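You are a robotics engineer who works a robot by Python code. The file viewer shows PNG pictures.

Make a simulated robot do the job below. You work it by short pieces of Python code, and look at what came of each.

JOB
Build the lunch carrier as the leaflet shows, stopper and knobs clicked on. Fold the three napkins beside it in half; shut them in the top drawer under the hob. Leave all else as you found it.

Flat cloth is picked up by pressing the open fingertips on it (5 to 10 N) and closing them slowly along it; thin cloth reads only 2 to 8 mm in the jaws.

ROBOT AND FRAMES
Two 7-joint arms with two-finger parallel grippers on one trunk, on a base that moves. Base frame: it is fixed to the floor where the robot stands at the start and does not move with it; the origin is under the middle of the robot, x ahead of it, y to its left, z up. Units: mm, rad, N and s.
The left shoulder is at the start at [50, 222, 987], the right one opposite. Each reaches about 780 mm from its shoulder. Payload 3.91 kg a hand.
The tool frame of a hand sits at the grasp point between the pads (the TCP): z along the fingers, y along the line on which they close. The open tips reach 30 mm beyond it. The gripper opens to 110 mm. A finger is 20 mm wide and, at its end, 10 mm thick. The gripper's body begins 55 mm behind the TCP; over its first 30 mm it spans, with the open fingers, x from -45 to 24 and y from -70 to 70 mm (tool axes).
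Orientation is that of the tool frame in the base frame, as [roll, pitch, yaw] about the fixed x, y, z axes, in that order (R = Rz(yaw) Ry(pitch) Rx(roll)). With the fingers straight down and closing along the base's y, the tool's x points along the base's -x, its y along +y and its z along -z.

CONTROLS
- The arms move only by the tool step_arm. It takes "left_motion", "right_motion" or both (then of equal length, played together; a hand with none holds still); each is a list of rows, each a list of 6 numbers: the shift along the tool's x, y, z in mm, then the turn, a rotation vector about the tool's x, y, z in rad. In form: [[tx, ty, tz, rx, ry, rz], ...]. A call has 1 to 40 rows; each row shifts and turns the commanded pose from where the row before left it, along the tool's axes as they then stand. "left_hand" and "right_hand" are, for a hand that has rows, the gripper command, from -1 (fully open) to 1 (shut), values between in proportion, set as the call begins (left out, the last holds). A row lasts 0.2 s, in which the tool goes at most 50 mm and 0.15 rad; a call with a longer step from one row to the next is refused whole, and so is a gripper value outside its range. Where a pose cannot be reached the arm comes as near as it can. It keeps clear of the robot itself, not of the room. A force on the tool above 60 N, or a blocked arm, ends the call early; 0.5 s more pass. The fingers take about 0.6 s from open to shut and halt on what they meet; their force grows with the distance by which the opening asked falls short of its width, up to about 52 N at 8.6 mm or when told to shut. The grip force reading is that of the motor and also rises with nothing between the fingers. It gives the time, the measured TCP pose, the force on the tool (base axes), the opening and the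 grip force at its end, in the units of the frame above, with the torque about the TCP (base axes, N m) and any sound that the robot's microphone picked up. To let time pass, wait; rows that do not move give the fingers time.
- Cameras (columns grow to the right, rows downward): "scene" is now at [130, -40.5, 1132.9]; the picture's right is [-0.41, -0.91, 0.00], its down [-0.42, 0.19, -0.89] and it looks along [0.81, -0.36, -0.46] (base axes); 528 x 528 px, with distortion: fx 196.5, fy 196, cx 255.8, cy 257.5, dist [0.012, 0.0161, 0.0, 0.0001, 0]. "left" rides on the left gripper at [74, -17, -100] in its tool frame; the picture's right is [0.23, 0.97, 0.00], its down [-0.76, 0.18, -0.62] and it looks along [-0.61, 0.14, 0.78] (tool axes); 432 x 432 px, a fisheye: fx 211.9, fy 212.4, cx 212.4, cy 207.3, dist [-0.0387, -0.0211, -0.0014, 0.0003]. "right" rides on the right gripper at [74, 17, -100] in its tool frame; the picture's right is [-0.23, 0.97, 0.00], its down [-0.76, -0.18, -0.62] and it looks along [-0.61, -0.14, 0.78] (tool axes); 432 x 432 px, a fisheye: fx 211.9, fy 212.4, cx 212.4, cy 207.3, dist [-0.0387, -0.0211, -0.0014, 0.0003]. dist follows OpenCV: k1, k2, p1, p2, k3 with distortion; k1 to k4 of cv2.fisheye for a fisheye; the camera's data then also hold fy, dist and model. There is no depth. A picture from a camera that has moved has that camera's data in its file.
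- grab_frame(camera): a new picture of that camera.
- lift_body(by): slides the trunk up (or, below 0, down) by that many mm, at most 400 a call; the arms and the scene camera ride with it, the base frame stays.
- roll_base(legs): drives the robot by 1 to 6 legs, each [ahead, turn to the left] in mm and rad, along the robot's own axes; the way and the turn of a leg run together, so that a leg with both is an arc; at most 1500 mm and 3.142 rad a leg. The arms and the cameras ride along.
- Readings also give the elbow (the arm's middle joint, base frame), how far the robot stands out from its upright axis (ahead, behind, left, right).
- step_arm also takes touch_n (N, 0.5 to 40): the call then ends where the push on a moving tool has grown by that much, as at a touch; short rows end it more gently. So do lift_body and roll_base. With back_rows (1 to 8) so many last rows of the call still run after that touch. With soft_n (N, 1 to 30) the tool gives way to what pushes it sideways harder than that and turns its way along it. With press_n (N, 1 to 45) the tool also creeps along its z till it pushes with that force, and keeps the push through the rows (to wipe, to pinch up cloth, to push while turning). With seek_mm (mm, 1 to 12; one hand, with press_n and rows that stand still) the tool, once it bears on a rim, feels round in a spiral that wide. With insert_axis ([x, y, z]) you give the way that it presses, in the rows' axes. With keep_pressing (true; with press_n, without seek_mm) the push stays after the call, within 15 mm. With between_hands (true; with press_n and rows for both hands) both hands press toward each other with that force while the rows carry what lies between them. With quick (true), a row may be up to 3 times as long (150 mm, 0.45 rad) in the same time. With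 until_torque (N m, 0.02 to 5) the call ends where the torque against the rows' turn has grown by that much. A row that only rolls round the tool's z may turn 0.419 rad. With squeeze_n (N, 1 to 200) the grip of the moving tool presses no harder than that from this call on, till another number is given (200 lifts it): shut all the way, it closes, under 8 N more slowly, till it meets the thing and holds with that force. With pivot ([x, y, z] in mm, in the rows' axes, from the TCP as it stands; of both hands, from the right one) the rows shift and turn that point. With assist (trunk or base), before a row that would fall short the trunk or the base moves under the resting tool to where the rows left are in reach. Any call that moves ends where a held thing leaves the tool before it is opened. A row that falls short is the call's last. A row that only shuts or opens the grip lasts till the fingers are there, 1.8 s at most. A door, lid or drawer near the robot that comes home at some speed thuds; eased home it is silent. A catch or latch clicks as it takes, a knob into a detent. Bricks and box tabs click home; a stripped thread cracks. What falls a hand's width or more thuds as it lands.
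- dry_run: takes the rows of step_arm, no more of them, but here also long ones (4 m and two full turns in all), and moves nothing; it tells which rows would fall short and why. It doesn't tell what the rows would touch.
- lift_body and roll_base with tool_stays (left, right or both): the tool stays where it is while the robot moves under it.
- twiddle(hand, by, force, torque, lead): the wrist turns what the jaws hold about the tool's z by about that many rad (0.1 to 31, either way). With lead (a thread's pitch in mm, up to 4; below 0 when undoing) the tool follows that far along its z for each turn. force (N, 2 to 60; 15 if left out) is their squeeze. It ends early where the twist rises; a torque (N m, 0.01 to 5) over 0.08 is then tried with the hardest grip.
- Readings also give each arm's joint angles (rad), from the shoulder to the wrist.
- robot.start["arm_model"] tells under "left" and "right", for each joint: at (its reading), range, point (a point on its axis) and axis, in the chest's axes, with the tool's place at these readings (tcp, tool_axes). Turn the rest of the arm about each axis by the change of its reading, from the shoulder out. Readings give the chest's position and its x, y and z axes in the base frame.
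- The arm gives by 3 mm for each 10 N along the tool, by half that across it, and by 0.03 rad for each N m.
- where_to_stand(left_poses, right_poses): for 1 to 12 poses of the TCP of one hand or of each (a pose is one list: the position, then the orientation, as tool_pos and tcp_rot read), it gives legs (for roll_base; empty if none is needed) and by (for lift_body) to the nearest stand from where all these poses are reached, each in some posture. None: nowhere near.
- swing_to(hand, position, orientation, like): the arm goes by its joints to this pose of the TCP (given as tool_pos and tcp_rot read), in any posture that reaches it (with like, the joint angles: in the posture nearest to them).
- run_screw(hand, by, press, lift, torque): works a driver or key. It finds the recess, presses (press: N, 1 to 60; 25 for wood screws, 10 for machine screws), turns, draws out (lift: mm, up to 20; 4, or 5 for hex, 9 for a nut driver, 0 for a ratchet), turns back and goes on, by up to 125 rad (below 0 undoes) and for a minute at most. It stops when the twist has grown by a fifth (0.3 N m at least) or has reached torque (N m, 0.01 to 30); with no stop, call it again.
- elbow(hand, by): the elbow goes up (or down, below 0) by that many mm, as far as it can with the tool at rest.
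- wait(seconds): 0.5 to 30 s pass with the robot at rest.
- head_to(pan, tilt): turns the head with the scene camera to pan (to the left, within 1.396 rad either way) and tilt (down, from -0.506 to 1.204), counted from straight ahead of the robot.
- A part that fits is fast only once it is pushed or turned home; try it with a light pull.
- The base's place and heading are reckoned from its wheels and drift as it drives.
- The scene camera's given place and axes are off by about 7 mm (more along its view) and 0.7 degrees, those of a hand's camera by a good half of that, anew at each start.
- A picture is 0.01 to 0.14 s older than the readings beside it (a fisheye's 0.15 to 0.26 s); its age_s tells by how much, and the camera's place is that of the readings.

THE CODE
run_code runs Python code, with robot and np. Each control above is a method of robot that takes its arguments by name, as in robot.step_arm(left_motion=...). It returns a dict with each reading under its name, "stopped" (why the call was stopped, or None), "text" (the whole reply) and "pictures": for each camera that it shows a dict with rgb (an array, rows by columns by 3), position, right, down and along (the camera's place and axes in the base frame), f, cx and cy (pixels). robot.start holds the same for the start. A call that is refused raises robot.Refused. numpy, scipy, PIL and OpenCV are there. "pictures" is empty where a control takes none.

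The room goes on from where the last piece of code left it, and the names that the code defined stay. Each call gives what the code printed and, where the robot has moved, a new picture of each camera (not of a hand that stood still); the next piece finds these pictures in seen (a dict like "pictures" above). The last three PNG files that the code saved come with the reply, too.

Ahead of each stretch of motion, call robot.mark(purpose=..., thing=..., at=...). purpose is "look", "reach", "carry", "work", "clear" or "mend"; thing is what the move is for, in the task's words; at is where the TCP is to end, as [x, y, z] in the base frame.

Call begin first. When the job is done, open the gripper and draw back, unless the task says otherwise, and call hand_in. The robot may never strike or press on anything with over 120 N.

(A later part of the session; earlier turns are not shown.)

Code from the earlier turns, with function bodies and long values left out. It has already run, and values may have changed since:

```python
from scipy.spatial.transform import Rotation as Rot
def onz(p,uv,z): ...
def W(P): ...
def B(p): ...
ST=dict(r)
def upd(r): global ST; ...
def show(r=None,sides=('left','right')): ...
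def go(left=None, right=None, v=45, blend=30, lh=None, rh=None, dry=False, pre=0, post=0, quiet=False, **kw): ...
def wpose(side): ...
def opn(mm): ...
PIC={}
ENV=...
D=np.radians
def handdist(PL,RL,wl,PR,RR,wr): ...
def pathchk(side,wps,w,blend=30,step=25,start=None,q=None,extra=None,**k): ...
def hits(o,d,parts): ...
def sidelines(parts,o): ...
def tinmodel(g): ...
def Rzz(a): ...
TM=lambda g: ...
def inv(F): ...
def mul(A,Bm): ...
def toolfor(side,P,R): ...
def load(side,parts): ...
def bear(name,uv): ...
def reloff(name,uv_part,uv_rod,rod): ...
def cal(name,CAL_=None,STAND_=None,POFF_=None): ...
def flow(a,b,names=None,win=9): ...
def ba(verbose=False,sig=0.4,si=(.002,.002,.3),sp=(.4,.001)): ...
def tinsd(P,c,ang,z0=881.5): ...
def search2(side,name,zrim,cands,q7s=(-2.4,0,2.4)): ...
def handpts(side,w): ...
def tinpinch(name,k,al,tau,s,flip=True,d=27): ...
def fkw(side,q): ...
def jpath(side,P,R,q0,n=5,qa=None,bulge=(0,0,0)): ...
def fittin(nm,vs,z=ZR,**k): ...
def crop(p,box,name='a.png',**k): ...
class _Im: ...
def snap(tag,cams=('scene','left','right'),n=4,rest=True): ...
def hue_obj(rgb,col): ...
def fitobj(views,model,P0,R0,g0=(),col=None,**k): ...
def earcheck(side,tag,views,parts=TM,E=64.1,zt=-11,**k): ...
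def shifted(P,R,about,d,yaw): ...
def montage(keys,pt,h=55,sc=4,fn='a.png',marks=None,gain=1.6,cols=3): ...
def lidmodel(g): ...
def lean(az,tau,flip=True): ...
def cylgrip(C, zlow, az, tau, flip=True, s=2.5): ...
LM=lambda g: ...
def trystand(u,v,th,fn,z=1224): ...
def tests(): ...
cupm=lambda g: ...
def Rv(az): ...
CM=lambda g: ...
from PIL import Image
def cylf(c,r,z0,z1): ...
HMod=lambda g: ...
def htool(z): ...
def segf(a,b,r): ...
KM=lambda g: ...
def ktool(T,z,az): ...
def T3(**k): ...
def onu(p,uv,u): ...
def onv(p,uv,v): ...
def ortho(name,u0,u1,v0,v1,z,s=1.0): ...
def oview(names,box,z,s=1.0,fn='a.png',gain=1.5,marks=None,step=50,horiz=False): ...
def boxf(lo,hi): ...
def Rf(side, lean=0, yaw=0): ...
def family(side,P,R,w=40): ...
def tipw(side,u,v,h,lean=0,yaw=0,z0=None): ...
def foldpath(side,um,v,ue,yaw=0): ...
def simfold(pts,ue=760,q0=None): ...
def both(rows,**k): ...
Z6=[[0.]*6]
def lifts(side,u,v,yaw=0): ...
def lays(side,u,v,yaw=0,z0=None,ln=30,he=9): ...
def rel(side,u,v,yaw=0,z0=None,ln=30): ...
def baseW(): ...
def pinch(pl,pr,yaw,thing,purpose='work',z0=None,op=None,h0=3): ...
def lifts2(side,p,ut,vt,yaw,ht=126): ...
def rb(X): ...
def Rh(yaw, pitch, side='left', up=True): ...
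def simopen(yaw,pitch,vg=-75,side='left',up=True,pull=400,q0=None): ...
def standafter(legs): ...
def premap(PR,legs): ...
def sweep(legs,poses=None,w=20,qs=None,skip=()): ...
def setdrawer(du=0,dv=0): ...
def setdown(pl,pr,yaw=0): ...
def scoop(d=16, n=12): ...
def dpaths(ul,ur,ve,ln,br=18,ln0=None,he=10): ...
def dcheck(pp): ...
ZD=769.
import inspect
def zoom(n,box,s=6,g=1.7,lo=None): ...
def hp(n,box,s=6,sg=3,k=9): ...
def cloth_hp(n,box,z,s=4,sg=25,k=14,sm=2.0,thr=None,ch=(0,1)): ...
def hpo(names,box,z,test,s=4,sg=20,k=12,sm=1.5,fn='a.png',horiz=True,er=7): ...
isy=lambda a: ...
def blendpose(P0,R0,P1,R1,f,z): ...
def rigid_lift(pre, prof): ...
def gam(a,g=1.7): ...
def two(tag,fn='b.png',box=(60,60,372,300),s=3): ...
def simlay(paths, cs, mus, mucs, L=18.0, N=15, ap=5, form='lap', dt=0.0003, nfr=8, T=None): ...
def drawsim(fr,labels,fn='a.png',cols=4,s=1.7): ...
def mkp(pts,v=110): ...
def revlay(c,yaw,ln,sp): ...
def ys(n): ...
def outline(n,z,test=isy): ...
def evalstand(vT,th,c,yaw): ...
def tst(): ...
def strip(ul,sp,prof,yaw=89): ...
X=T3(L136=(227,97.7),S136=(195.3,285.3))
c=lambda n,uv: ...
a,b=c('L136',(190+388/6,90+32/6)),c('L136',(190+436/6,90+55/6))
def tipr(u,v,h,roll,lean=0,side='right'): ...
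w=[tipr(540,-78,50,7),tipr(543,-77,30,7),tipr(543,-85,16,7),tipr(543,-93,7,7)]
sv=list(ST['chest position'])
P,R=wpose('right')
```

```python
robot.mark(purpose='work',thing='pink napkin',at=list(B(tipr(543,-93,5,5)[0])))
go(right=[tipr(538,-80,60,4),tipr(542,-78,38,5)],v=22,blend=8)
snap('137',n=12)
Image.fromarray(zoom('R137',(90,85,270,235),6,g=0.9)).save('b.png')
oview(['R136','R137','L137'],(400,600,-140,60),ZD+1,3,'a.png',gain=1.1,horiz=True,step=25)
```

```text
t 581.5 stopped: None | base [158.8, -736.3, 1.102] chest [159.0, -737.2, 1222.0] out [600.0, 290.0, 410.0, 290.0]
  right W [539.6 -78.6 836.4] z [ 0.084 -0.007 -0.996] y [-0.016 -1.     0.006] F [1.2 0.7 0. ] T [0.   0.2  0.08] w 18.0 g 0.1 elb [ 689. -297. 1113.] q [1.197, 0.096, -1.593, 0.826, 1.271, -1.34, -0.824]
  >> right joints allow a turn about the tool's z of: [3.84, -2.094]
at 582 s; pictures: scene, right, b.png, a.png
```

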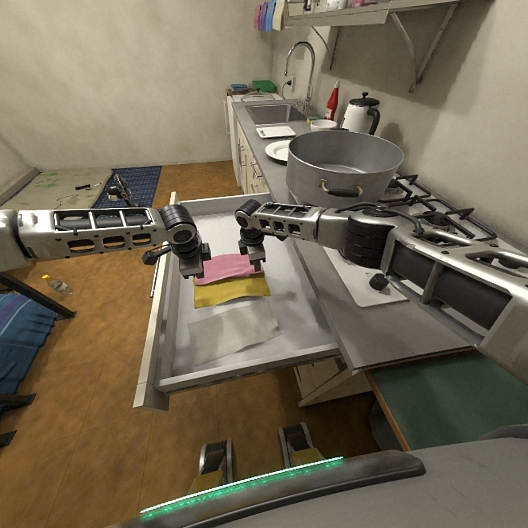

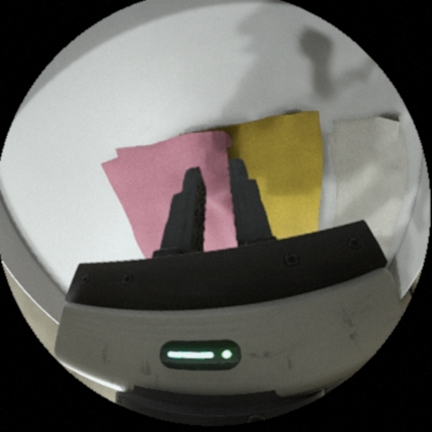

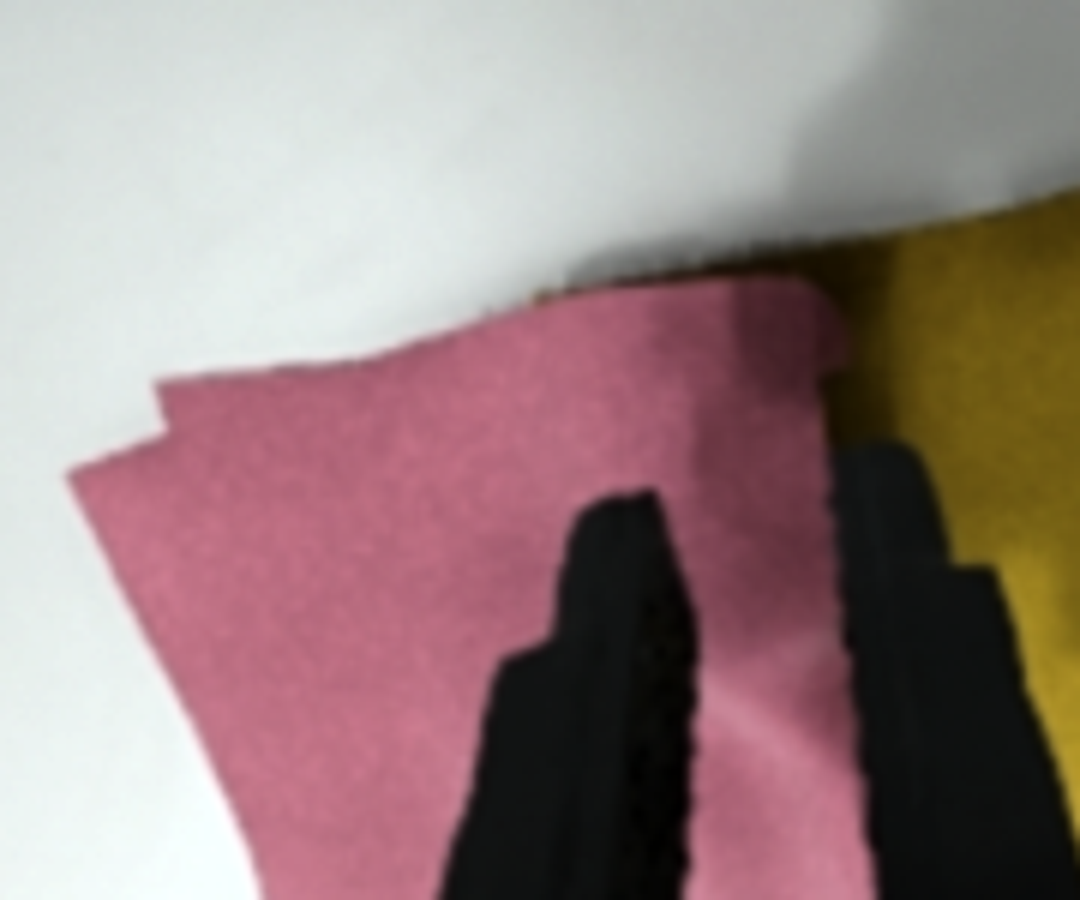

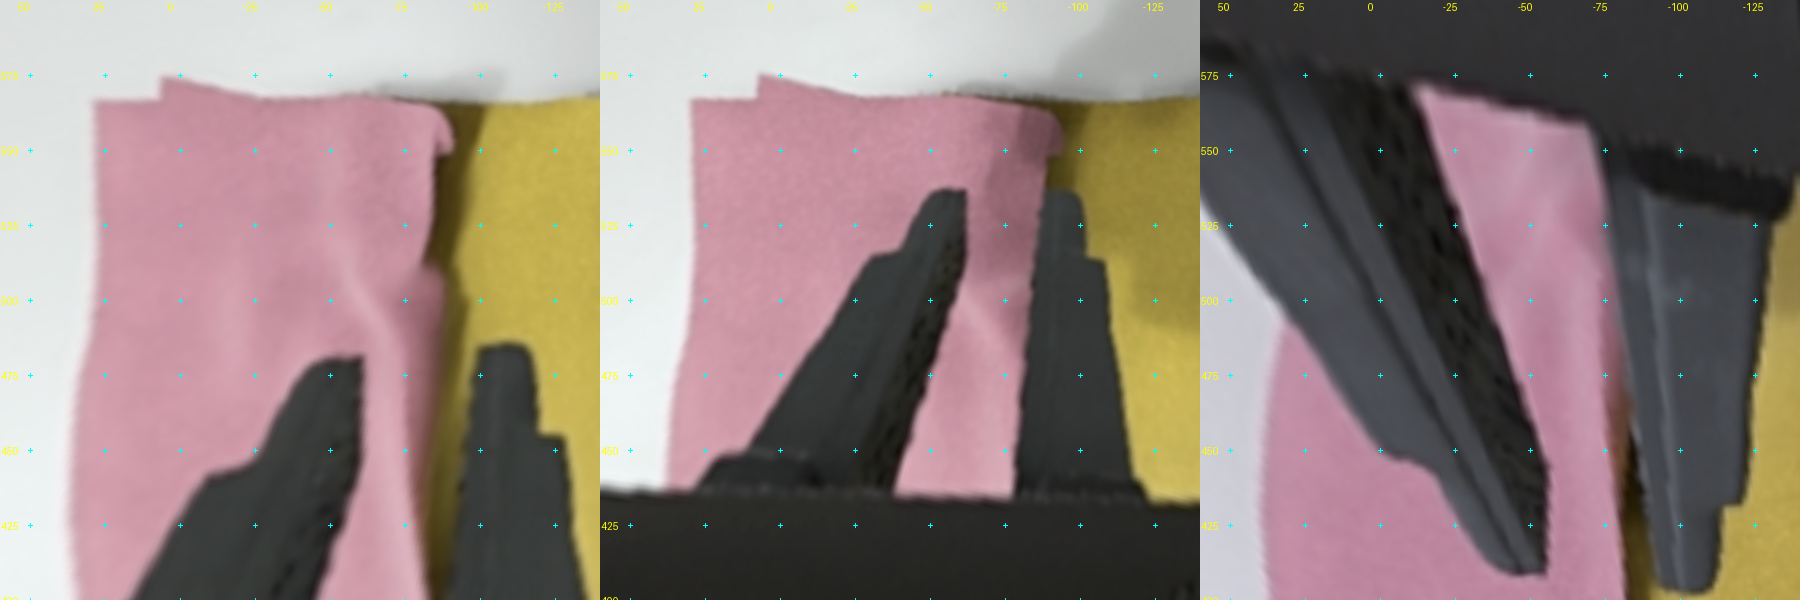

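```python
go(right=[tipr(542,-72,25,5),tipr(542,-75,17,5),tipr(542,-83,11,5),tipr(542,-89,7,5)],v=7,blend=2,quiet=True)
r=upd(robot.step_arm(right_motion=Z6*3,press_n=6));show(r,['right'])
snap('138',n=10,rest=False)
Image.fromarray(zoom('R138',(70,85,270,235),6,g=0.9)).save('b.png')
oview(['S138','R138','L138'],(300,600,-160,60),ZD+1,2.7,'a.png',gain=1.1,horiz=True,step=25)
```

```text
t 584.9 stopped: None | base [158.8, -736.3, 1.102] chest [158.7, -737.7, 1222.1] out [580.0, 290.0, 410.0, 290.0]
  right W [539.7 -88.5 800.6] z [ 0.092  0.004 -0.996] y [-0.015 -1.    -0.006] F [ 0.6 -0.2  4.2] T [0.04 0.07 0.09] w 18.0 g 0.1 elb [ 682. -305. 1095.] q [1.131, 0.075, -1.609, 0.78, 1.223, -1.274, -0.822]
  >> right joints allow a turn about the tool's z of: [3.84, -2.094]
at 585 s; pictures: scene, right, b.png, a.png
```

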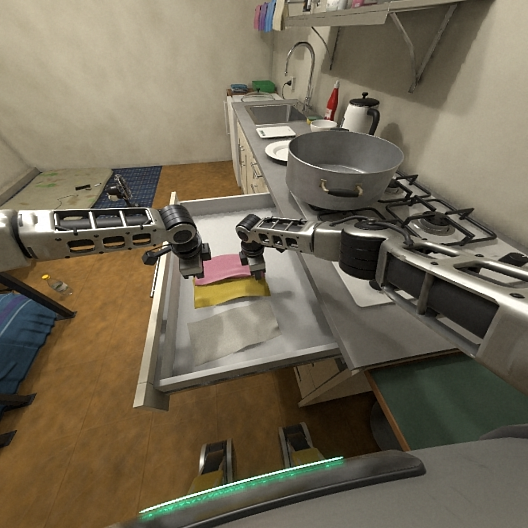

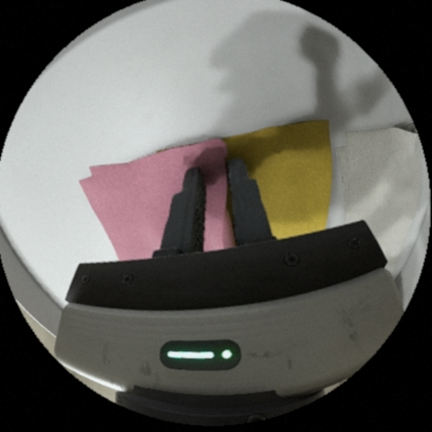

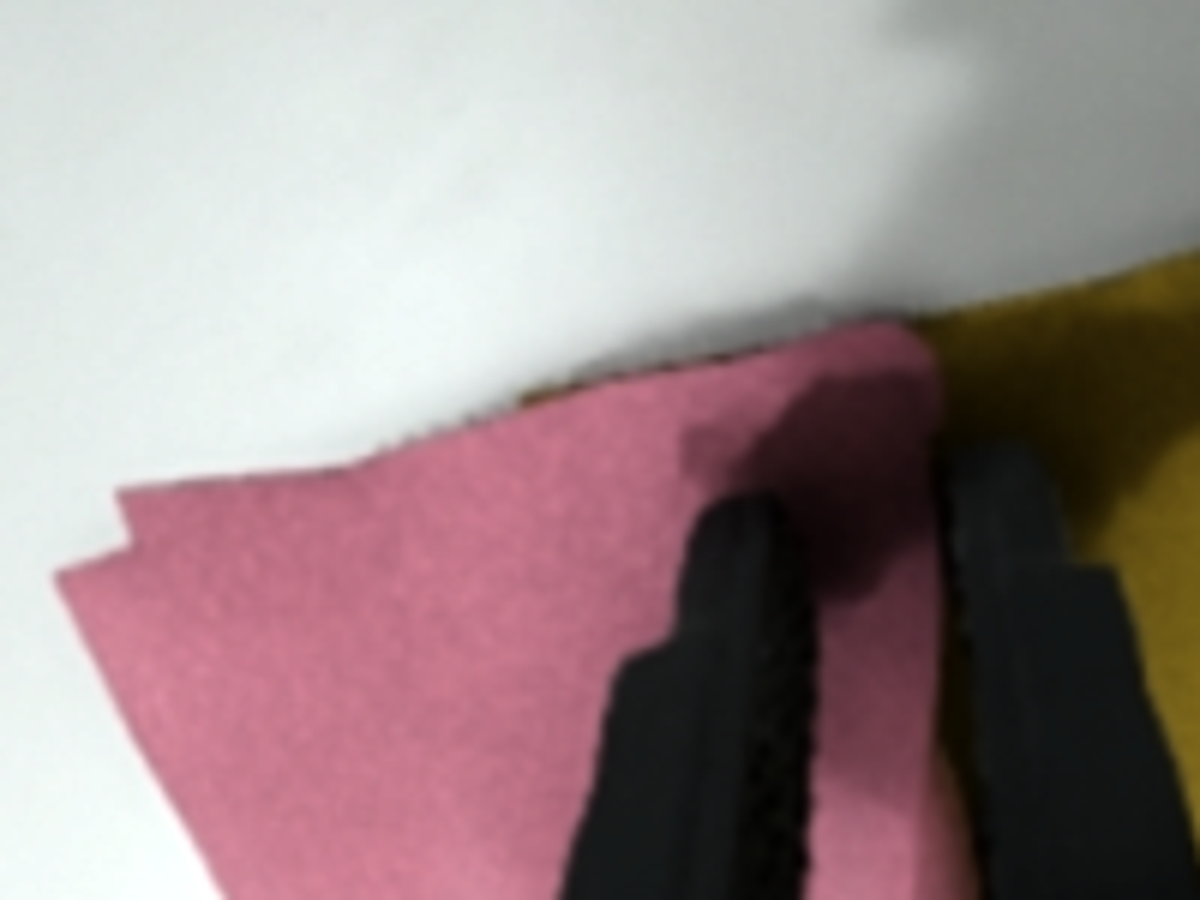

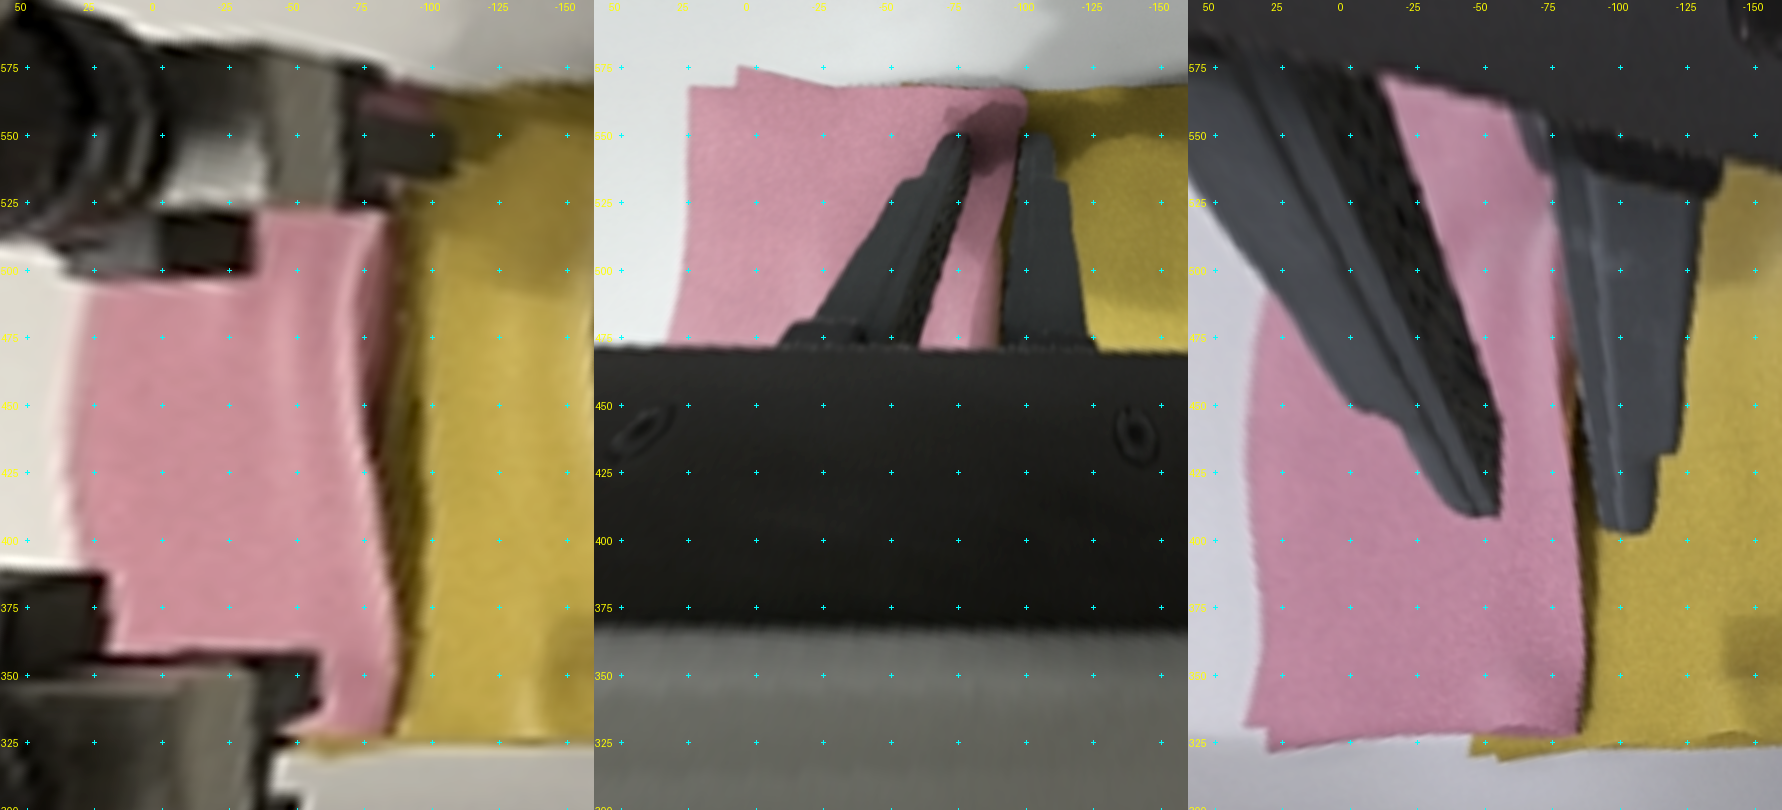

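```python
robot.mark(purpose='clear',thing='pink napkin',at=list(B([535,-130,ZD+150])))
go(right=[tipr(542,-91,30,5),tipr(536,-125,110,2)],v=28,blend=10)
snap('139',n=16)
Image.fromarray(zoom('S139',(180,240,290,370),7,g=1.0)).save('b.png')
oview(['S139','R139','L139'],(300,600,-160,60),ZD+1,2.7,'a.png',gain=1.1,horiz=True,step=25)
```

```text
t 586.4 stopped: None | base [158.8, -736.3, 1.102] chest [159.0, -737.2, 1222.5] out [550.0, 290.0, 410.0, 360.0]
  right W [ 535.2 -125.9  906.2] z [ 0.037  0.001 -0.999] y [-0.023 -1.    -0.002] F [ 2.9  1.1 -1.3] T [-0.15  0.54 -0.15] w 18.0 g 0.1 elb [ 753. -302. 1137.] q [1.269, 0.316, -1.536, 1.333, 1.283, -1.477, -0.571]
  >> right joints allow a turn about the tool's z of: [4.363, -2.443]
at 587 s; pictures: scene, right, b.png, a.png
```

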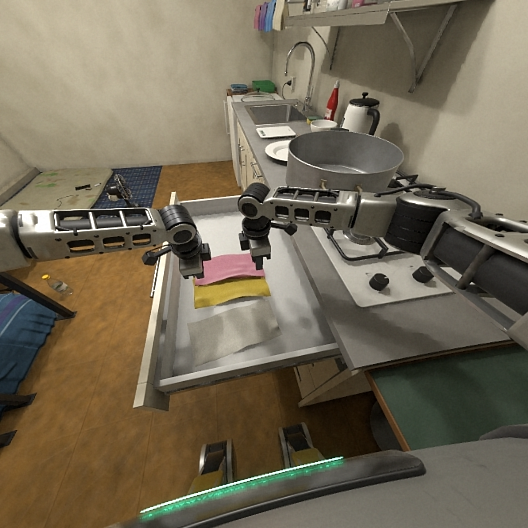

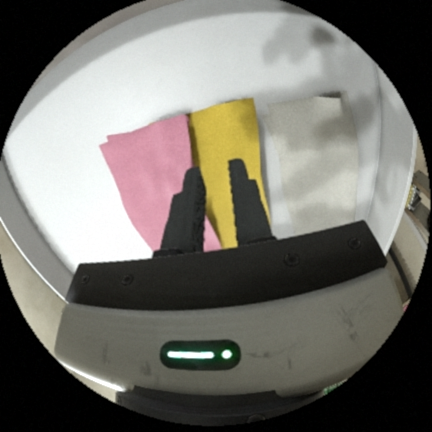

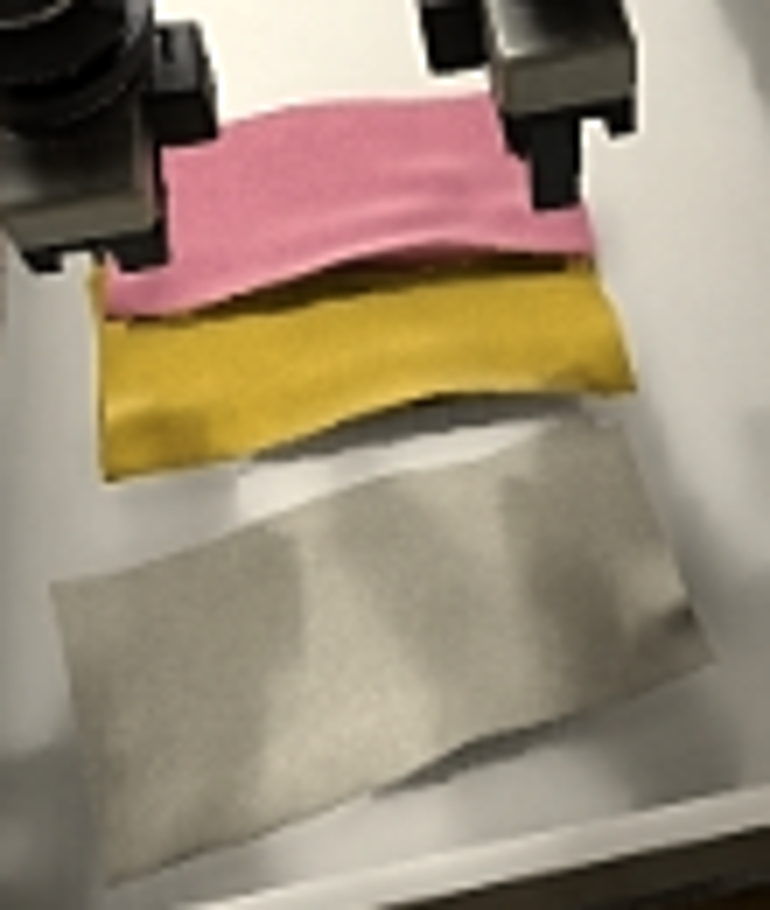

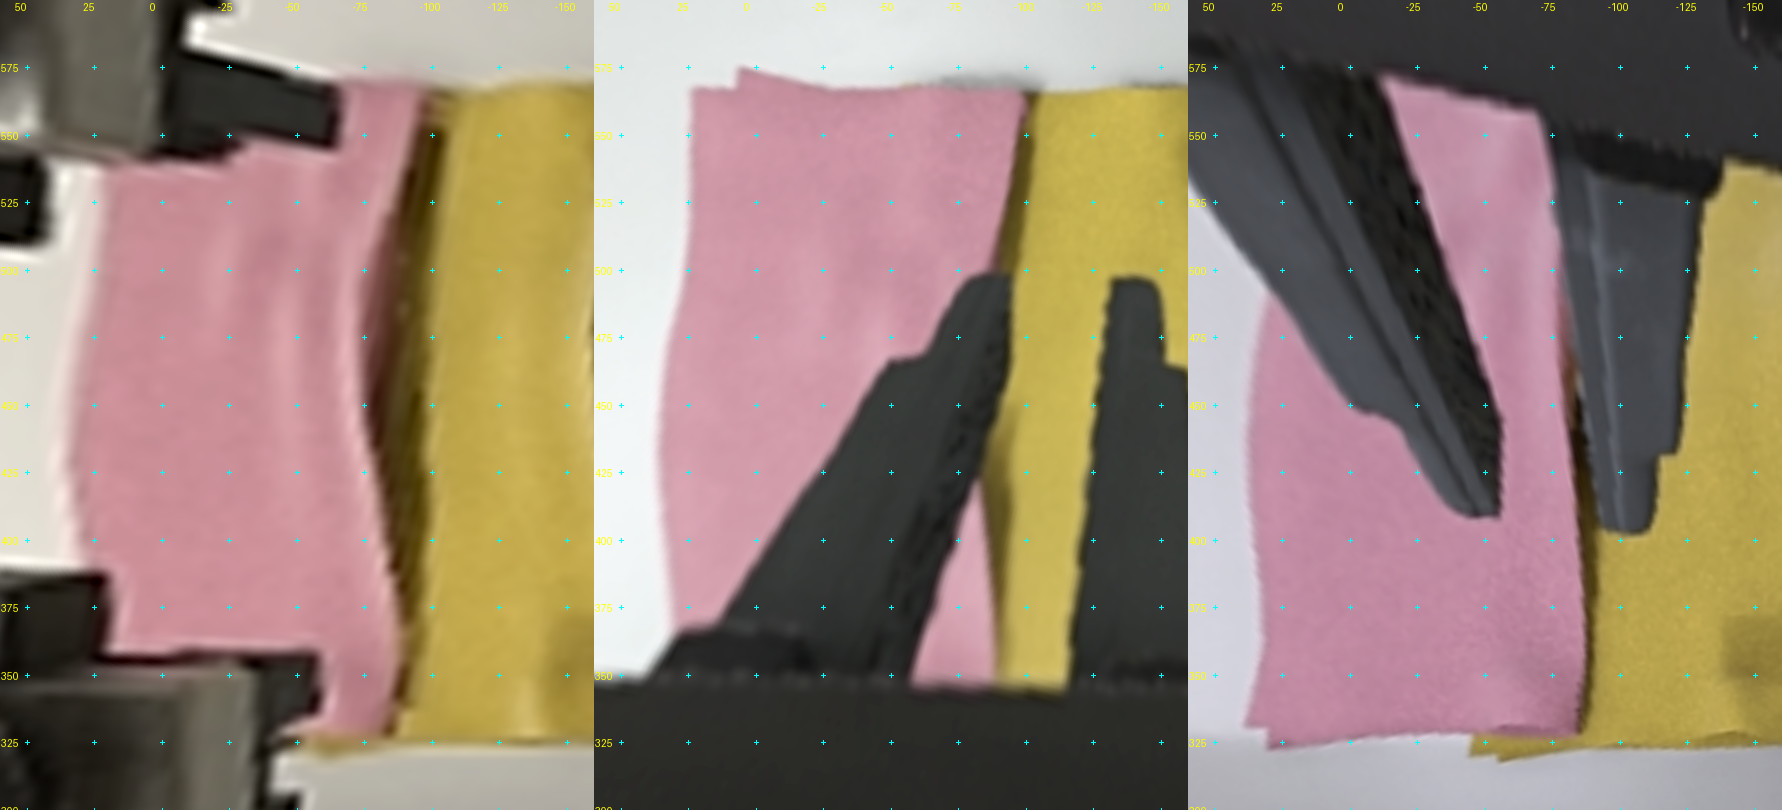

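```python
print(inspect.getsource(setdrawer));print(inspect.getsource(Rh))
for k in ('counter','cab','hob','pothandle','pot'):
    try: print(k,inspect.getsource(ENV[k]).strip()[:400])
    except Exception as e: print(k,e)
crop(PIC['S139'],(110,170,230,420),'a.png',gain=1.3,scale=4)
oview(['S139','L139'],(170,300,-420,200),876,1.5,'b.png',gain=1.3,horiz=False,step=25)
```

```text
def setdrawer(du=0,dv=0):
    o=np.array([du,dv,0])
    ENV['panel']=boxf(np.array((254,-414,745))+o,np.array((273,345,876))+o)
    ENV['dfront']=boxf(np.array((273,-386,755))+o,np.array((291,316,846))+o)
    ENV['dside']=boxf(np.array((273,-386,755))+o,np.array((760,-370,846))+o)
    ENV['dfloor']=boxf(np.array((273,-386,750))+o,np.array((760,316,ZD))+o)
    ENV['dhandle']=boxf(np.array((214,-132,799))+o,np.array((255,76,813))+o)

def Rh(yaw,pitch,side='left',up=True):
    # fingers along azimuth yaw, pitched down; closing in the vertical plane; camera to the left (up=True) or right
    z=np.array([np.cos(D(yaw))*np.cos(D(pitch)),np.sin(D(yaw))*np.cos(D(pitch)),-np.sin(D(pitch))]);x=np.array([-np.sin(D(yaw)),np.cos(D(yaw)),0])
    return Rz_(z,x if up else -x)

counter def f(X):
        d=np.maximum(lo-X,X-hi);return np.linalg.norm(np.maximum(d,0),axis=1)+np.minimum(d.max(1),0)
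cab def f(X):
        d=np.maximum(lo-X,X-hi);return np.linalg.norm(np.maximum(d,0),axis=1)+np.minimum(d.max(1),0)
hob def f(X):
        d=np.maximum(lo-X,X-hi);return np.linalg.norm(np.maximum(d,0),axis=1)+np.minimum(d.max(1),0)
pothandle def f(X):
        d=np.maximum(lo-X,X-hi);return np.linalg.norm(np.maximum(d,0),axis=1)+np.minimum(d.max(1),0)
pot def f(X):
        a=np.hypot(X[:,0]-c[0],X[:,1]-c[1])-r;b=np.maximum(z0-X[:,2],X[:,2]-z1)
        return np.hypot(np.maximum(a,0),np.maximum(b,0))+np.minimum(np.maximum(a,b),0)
at 587 s; pictures: a.png, b.png
```

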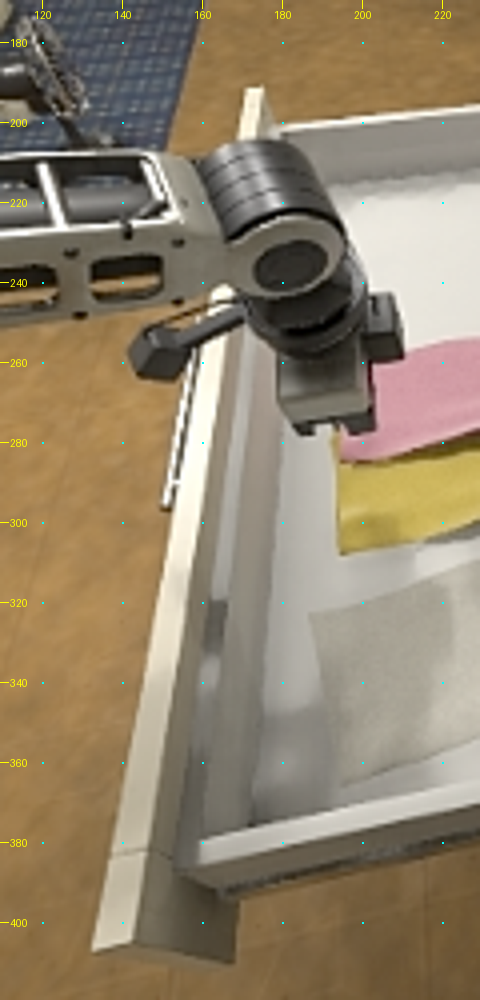

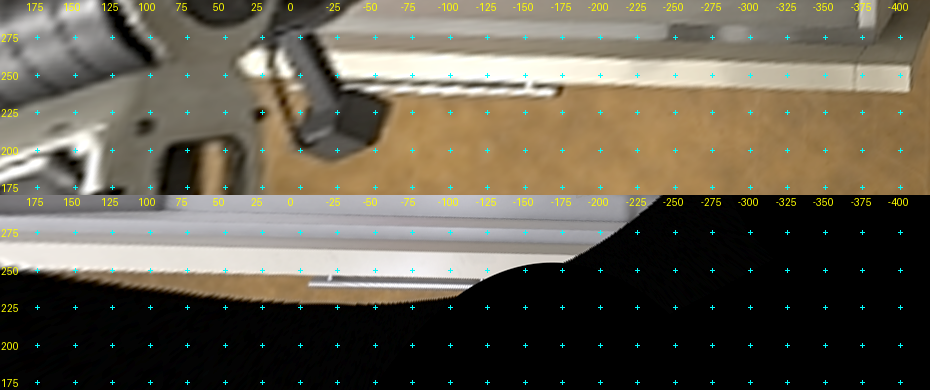

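```python
if 'ENV0' not in globals():
    ENV0=dict(ENV)
    for k in ('counter','cab','hob','pothandle','pot'):
        ENV[k]=(lambda f:(lambda X:f(X-np.array([14.,0,0]))))(ENV0[k])
setdrawer(-10,3)
def pushpose(u,v,z,al,az=0):
    R=Rzz(D(az-1))@Rot.from_euler('y',-D(al)).as_matrix()@Rf('left',0,90)
    return np.array([u,v,z])-30*R[:,2],R
print(pushpose(0,0,0,60,15)[1].round(2))
def approach(al,az,v=-205):
    return [pushpose(335,-130,925,8,0),pushpose(270,-160,935,.35*al,.3*az),pushpose(205,-190,905,.7*al,.7*az),pushpose(208,v,840,al,az),pushpose(228,v,812,al,az)]
for al,az in ((55,0),(62,0),(62,20),(70,20)):
    print('==',al,az);A=approach(al,az)
    q=pathchk('left',A,18,step=12,blend=20)
    E=pushpose(700,-214,812,al,az)
    pathchk('left',[E],18,start=A[-1],q=q,skip=('panel','dfront','dside','dfloor','dhandle'),fskip=('cab',))
    go(left=A+[E],dry=True,v=45,blend=10)
```

```text
[[-0.49 -0.24  0.84]
 [-0.12  0.97  0.21]
 [-0.87  0.   -0.5 ]]
== 55 0
left len 403 ikerr 0 qend [ 0.82  1.07 -1.5   1.35  2.54 -0.94 -1.98] limit margin [1.5  0.88 0.74 0.73 0.32 0.75 1.02] elb [ -24. -419. 1115.] 
    [((9.9, 1.0), ('fing', 'panel')), ((28.9, 1.0), ('fing', 'dfront')), ((51.8, 1.0), ('fing', 'dhandle')), ((53.3, 1.0), ('fing', 'dfloor')), ((99.5, 0.0), ('body', 'panel'))]
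left len 474 ikerr 0 qend [ 1.08 -0.09 -1.9   1.    2.28 -0.28 -1.16] limit margin [1.86 0.31 0.65 0.96 0.32 1.07 1.02] elb [ 281. -297. 1077.] 
    [((3.3, 1.0), ('body', 'counter')), ((14.4, 1.0), ('fing', 'counter')), ((48.7, 1.0), ('body', 'cab')), ((57.4, 1.0), ('body', 'hob')), ((97.4, 0.9), ('fing', 'hob'))]
dry 21 left hand would fall short: row 21 (row 21: the arm would meet the other arm; short by 19.0 mm and 0.0 rad; the last pose is in reach with the trunk moved by -400.0 mm; with assist the robot looks for a place from which the rows are in reach)
== 62 0
left len 430 ikerr 0 qend [ 0.76  1.03 -1.45  1.23  2.68 -1.05 -2.11] limit margin [1.5  0.88 0.74 0.74 0.19 0.75 0.89] elb [ -16. -418. 1100.] 
    [((11.0, 1.0), ('fing', 'panel')), ((30.0, 1.0), ('fing', 'dfront')), ((51.6, 1.0), ('fing', 'dhandle')), ((52.1, 1.0), ('fing', 'dfloor')), ((99.5, 0.0), ('body', 'panel'))]
left len 474 ikerr 0 qend [ 0.95 -0.06 -1.76  0.95  2.47 -0.32 -1.53] limit margin [1.91 0.35 0.8  0.92 0.19 0.95 0.89] elb [ 271. -313. 1048.] 
    [((13.4, 1.0), ('body', 'counter')), ((22.3, 1.0), ('fing', 'counter')), ((53.9, 1.0), ('body', 'cab')), ((67.9, 1.0), ('body', 'hob')), ((84.9, 0.95), ('fing', 'hob'))]
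dry 22 every row is in reach
== 62 20
left len 452 ikerr 0 qend [ 0.52  1.17 -1.29  1.51  2.84 -0.65 -2.12] limit margin [1.5  0.88 0.74 0.68 0.02 0.75 0.88] elb [ -41. -465. 1109.] 
    [((5.4, 1.0), ('fing', 'panel')), ((24.4, 1.0), ('fing', 'dfront')), ((47.7, 1.0), ('fing', 'dfloor')), ((53.9, 1.0), ('body', 'panel')), ((58.0, 0.98), ('fing', 'dhandle'))]
left len 474 ikerr 0 qend [ 0.97 -0.03 -1.9   1.2   2.84  0.24 -1.65] limit margin [1.67 0.37 0.66 0.8  0.02 1.36 0.88] elb [ 263. -310. 1050.] 
    [((-2.1, 1.0), ('body', 'counter')), ((17.2, 1.0), ('fing', 'counter')), ((33.1, 1.0), ('body', 'cab')), ((56.5, 1.0), ('body', 'hob')), ((94.3, 0.9), ('fing', 'hob'))]
dry 22 every row is in reach
== 70 20
left len 495 ikerr 0 qend [ 0.28  1.07 -0.99  1.39  2.83 -0.82 -2.18] limit margin [1.43 0.88 0.74 0.69 0.02 0.75 0.82] elb [ -29. -482. 1075.] 
    [((6.6, 1.0), ('fing', 'panel')), ((25.6, 1.0), ('fing', 'dfront')), ((46.4, 1.0), ('fing', 'dfloor')), ((57.5, 1.0), ('fing', 'dhandle')), ((85.0, 0.9), ('body', 'panel'))]
left len 474 ikerr 0 qend [ 0.69  0.01 -1.55  1.14  2.66  0.08 -1.9 ] limit margin [1.43 0.41 1.01 0.89 0.03 1.19 0.82] elb [ 248. -362.  993.] 
    [((7.2, 1.0), ('body', 'counter')), ((27.0, 1.0), ('fing', 'counter')), ((39.6, 1.0), ('body', 'cab')), ((67.9, 1.0), ('body', 'hob')), ((83.3, 0.95), ('fing', 'hob'))]
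dry 23 every row is in reach
at 587 s; pictures: scene
```

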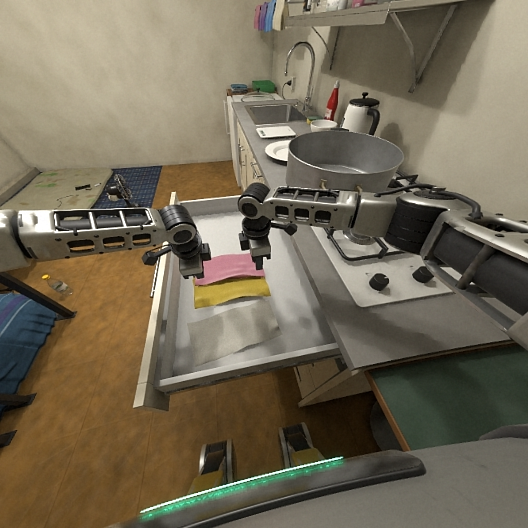

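```python
al=58
A=[pushpose(335,-130,925,8),pushpose(270,-160,935,.35*al),pushpose(205,-190,905,.7*al),pushpose(205,-205,830,al),pushpose(226,-205,790,al)]
q=pathchk('left',A,18,step=12,blend=20)
E=pushpose(699,-214,790,al)
qe=pathchk('left',[E],18,start=A[-1],q=q,skip=('panel','dfront','dside','dfloor','dhandle'),fskip=('cab',))
RA=[(np.array([560,-190,1000.]),Rf('right',0,89)),(np.array([670,-262,1045.]),Rf('right',0,89))]
qr=pathchk('right',RA,40,step=10,blend=30)
print(handdist(*E,18,*RA[-1],40))
t=go(left=A,right=RA,dry=True,v=38,blend=20)
t2=go(left=A+[E],right=RA+[RA[-1]],dry=True,v=45,blend=10)
```

```text
left len 425 ikerr 0 qend [ 0.76  1.   -1.47  1.21  2.62 -1.   -2.1 ] limit margin [1.5  0.88 0.74 0.74 0.24 0.75 0.91] elb [ -11. -414. 1095.] 
    [((12.4, 1.0), ('fing', 'panel')), ((31.4, 1.0), ('fing', 'dfront')), ((42.2, 1.0), ('fing', 'dfloor')), ((51.6, 0.99), ('fing', 'dhandle')), ((99.5, 0.0), ('body', 'panel'))]
left len 475 ikerr 0 qend [ 0.95 -0.1  -1.8   0.88  2.41 -0.33 -1.45] limit margin [1.91 0.3  0.75 0.84 0.24 1.   0.91] elb [ 284. -316. 1048.] 
    [((8.7, 1.0), ('body', 'counter')), ((37.0, 1.0), ('fing', 'counter')), ((43.3, 1.0), ('body', 'cab')), ((68.2, 1.0), ('body', 'hob')), ((131.3, 0.84), ('fing', 'hob'))]
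right len 257 ikerr 0 qend [ 1.42  1.   -1.35  2.16  1.55 -1.7  -0.46] limit margin [1.55 0.71 1.03 0.36 1.31 0.31 2.43] elb [ 915. -411. 1200.] 
    [((47.6, 1.0), ('elbow', 'leaflet')), ((61.9, 1.0), ('fore', 'leaflet')), ((71.0, 1.0), ('elbow', 'shelf')), ((77.6, 1.0), ('fing', 'hob')), ((88.0, 0.0), ('elbow', 'pothandle'))]
127.4
dry 13 every row is in reach
dry 22 every row is in reach
at 587 s; pictures: scene
```

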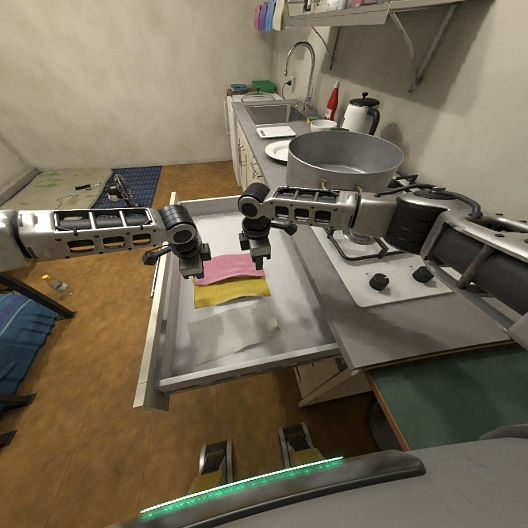

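```python
E=pushpose(699,-214,792,72)
qe=pathchk('left',[E],18,start=A[-1],q=q,skip=('panel','dfront','dside','dfloor','dhandle'),fskip=('cab',))
RA=[(np.array([555,-190,1000.]),Rf('right',0,89)),(np.array([620,-255,1050.]),Rf('right',0,89))]
qr=pathchk('right',RA,40,step=10,blend=30)
print([handdist(*pushpose(u,-212,792,70),18,*RA[-1],40) for u in (500,600,700)])
t2=go(left=A+[E],right=RA+[RA[-1]],dry=True,v=45,blend=10);assert 'every row' in t2
robot.mark(purpose='reach',thing='top drawer under the hob',at=list(B(A[-1][0])))
go(left=A,right=RA,v=32,blend=20,rh=opn(60))
snap('140',n=10)
Image.fromarray(zoom('S140',(170,235,300,375),7,g=1.0)).save('b.png')
oview(['S140'],(280,620,-380,80),ZD+2,2,'a.png',gain=1.0,horiz=True,step=50)
```

```text
left len 472 ikerr 0 qend [ 0.73 -0.12 -1.46  0.69  2.58 -0.56 -1.98] limit margin [1.88 0.28 1.02 0.66 0.24 1.   0.91] elb [ 288. -356. 1006.] 
    [((28.9, 1.0), ('body', 'counter')), ((52.0, 1.0), ('fing', 'counter')), ((61.4, 1.0), ('body', 'cab')), ((90.3, 1.0), ('body', 'hob')), ((103.9, 0.95), ('fing', 'hob'))]
right len 222 ikerr 0 qend [ 1.43  0.82 -1.35  2.11  1.55 -1.72 -0.33] limit margin [1.53 0.71 1.03 0.4  1.31 0.29 2.43] elb [ 881. -370. 1197.] 
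    [((74.9, 1.0), ('elbow', 'leaflet')), ((88.0, 0.0), ('elbow', 'pothandle')), ((90.4, 1.0), ('fore', 'leaflet')), ((93.4, 0.0), ('cam', 'counter')), ((101.0, 0.0), ('fore', 'pothandle'))]
[np.float64(235.0), np.float64(173.8), np.float64(139.5)]
dry 22 every row is in reach
t 590.4 stopped: None | base [158.8, -736.3, 1.102] chest [158.9, -737.2, 1221.2] out [450.0, 290.0, 520.0, 490.0]
  left W [ 200.5 -205.2  805.4] z [ 0.85  -0.013 -0.527] y [0.016 1.    0.001] F [0.2 3.3 3.8] T [-0.22  0.44 -0.4 ] w 18.0 g 0.0 elb [ -12. -422. 1087.] q [0.684, 1.0, -1.353, 1.216, 2.546, -1.023, -2.058]
  right W [ 619.9 -255.7 1050.4] z [ 0.002  0.004 -1.   ] y [-0.021 -1.    -0.004] F [ 1.7  2.2 -2.7] T [-0.27  0.29 -0.02] w 60.3 g 0.1 elb [ 882. -370. 1197.] q [1.438, 0.822, -1.349, 2.119, 1.555, -1.724, -0.318]
  >> left joints allow a turn about the tool's z of: [1.047, -5.236]
  >> right joints allow a turn about the tool's z of: [3.316, -2.618]
at 591 s; pictures: scene, right, left, b.png, a.png
```

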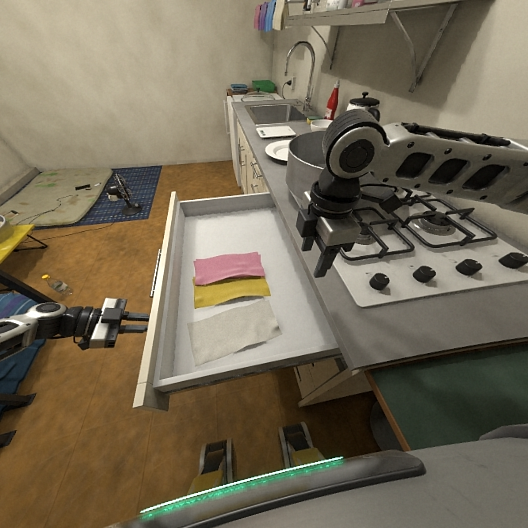

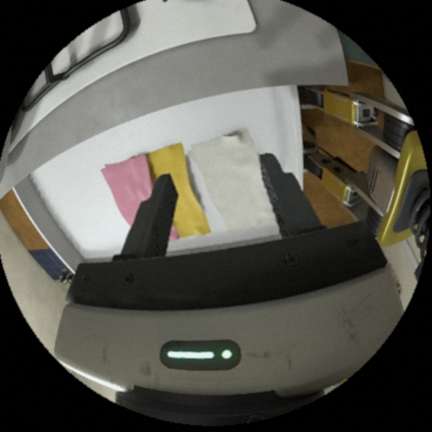

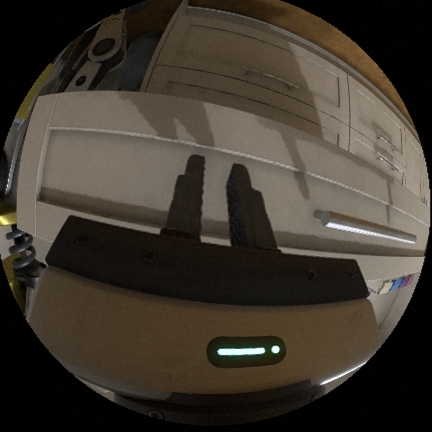

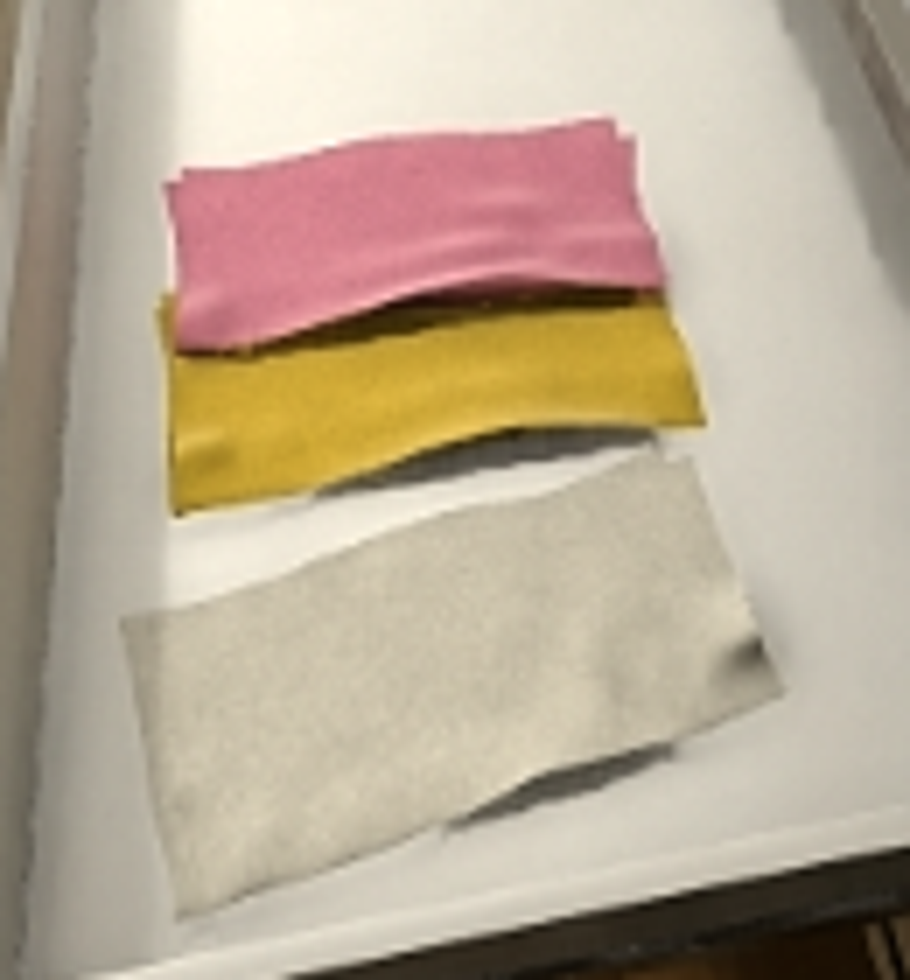

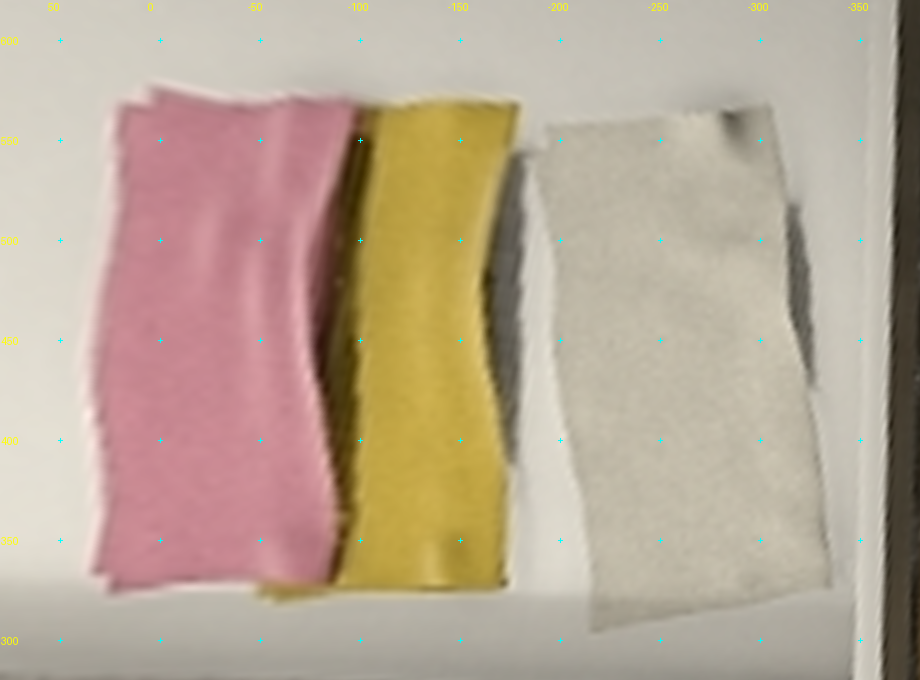

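```python
robot.mark(purpose='work',thing='top drawer under the hob',at=list(B(E[0])))
P0,R0=wpose('left')
def along(u): 
    f=(u-226)/(699-226);return pushpose(u,-205-9*f,791+f,58+14*f)
us=[230,236,243,251,262,277,296,319,344,369,394,419,444,469,494,519,544,568,591,612,630,645,657,666,671]
rows=[];Pp,Rp=P0,R0
for u in us:
    P,R=along(u);rows.append(list(Rp.T@(P-Pp))+list(Rot.from_matrix(Rp.T@R).as_rotvec()));Pp,Rp=P,R
rows=[[float(x) for x in r_] for r_ in rows]
t=robot.dry_run(left_motion=rows)['text'];print(t);assert 'every row' in t
r=upd(robot.step_arm(left_motion=rows));show(r,['left'])
snap('141',n=6)
oview(['S141'],(600,760,-440,100),876,2,'a.png',gain=1.3,step=25)
```

```text
every row is in reach
t 596.2 stopped: None | base [158.8, -736.3, 1.102] chest [158.7, -737.2, 1222.0] out [460.0, 290.0, 290.0, 490.0]
  left W [ 641.9 -212.9  801.5] z [ 0.944 -0.019 -0.329] y [ 0.02   1.    -0.001] F [-6.  -0.2 -1.1] T [ 0.06 -0.38 -0.25] w 18.0 g 1.2 elb [ 253. -357.  996.] q [0.698, -0.005, -1.386, 0.848, 2.388, -0.55, -1.847]
  >> left joints allow a turn about the tool's z of: [1.222, -5.061]
at 597 s; pictures: scene, left, a.png
```

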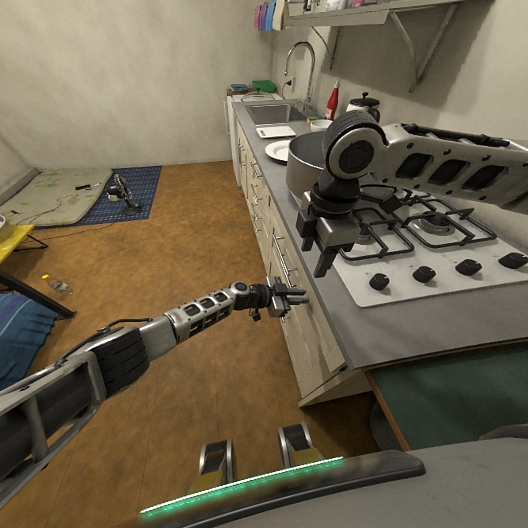

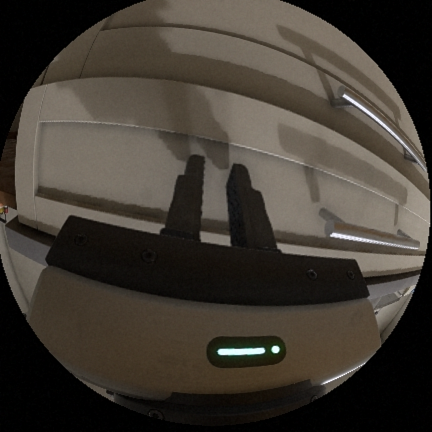

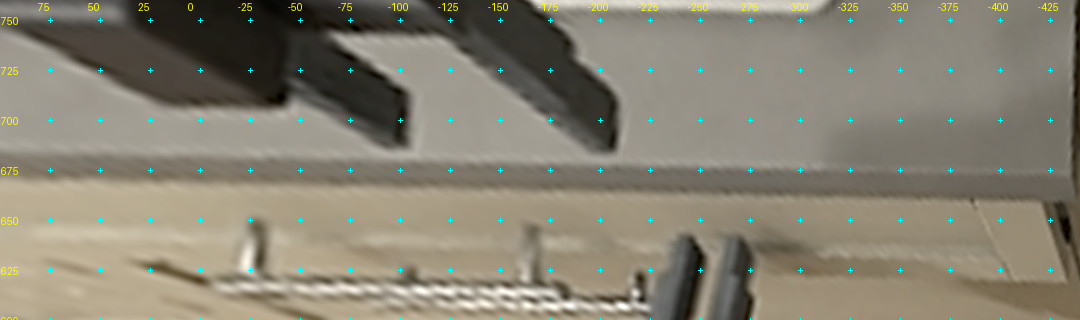

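```python
P,R=wpose('left');dv=R.T@(np.array([1,-.02,0])*3.0)
r=upd(robot.step_arm(left_motion=[[float(x) for x in dv]+[0,0,0]]*15,touch_n=10));show(r,['left'])
P,R=wpose('left');print('tips',(P+30*R[:,2]).round(1))
snap('142',n=8)
Image.fromarray(gam(PIC['L142']['rgb'],1.6)).resize((864,864),Image.LANCZOS).save('a.png')
crop(PIC['S142'],(250,220,380,420),'b.png',gain=1.3,scale=5)
```

```text
t 599.6 stopped: stopped in row 12 (left hand): the force on the tool changed by as much as was asked; the commanded pose now lies on the row's line, as far along as the tool got | base [158.8, -736.3, 1.102] chest [158.9, -737.2, 1222.0] out [470.0, 290.0, 290.0, 490.0]
  left W [ 668.8 -212.6  802.2] z [ 0.945 -0.018 -0.328] y [ 0.019  1.    -0.001] F [-2.7  0.6  1.2] T [-0.01 -0.03 -0.08] w 18.0 g 0.1 elb [ 284. -361. 1000.] q [0.698, -0.113, -1.353, 0.723, 2.368, -0.571, -1.866]
  >> left joints allow a turn about the tool's z of: [1.222, -5.061]
  >> heard: click
  >> stopped in row 12 (left hand): the force on the tool changed by as much as was asked; the commanded pose now lies on the row's line, as far along as the tool got
tips [ 697.1 -213.1  792.4]
at 600 s; pictures: scene, left, a.png, b.png
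```

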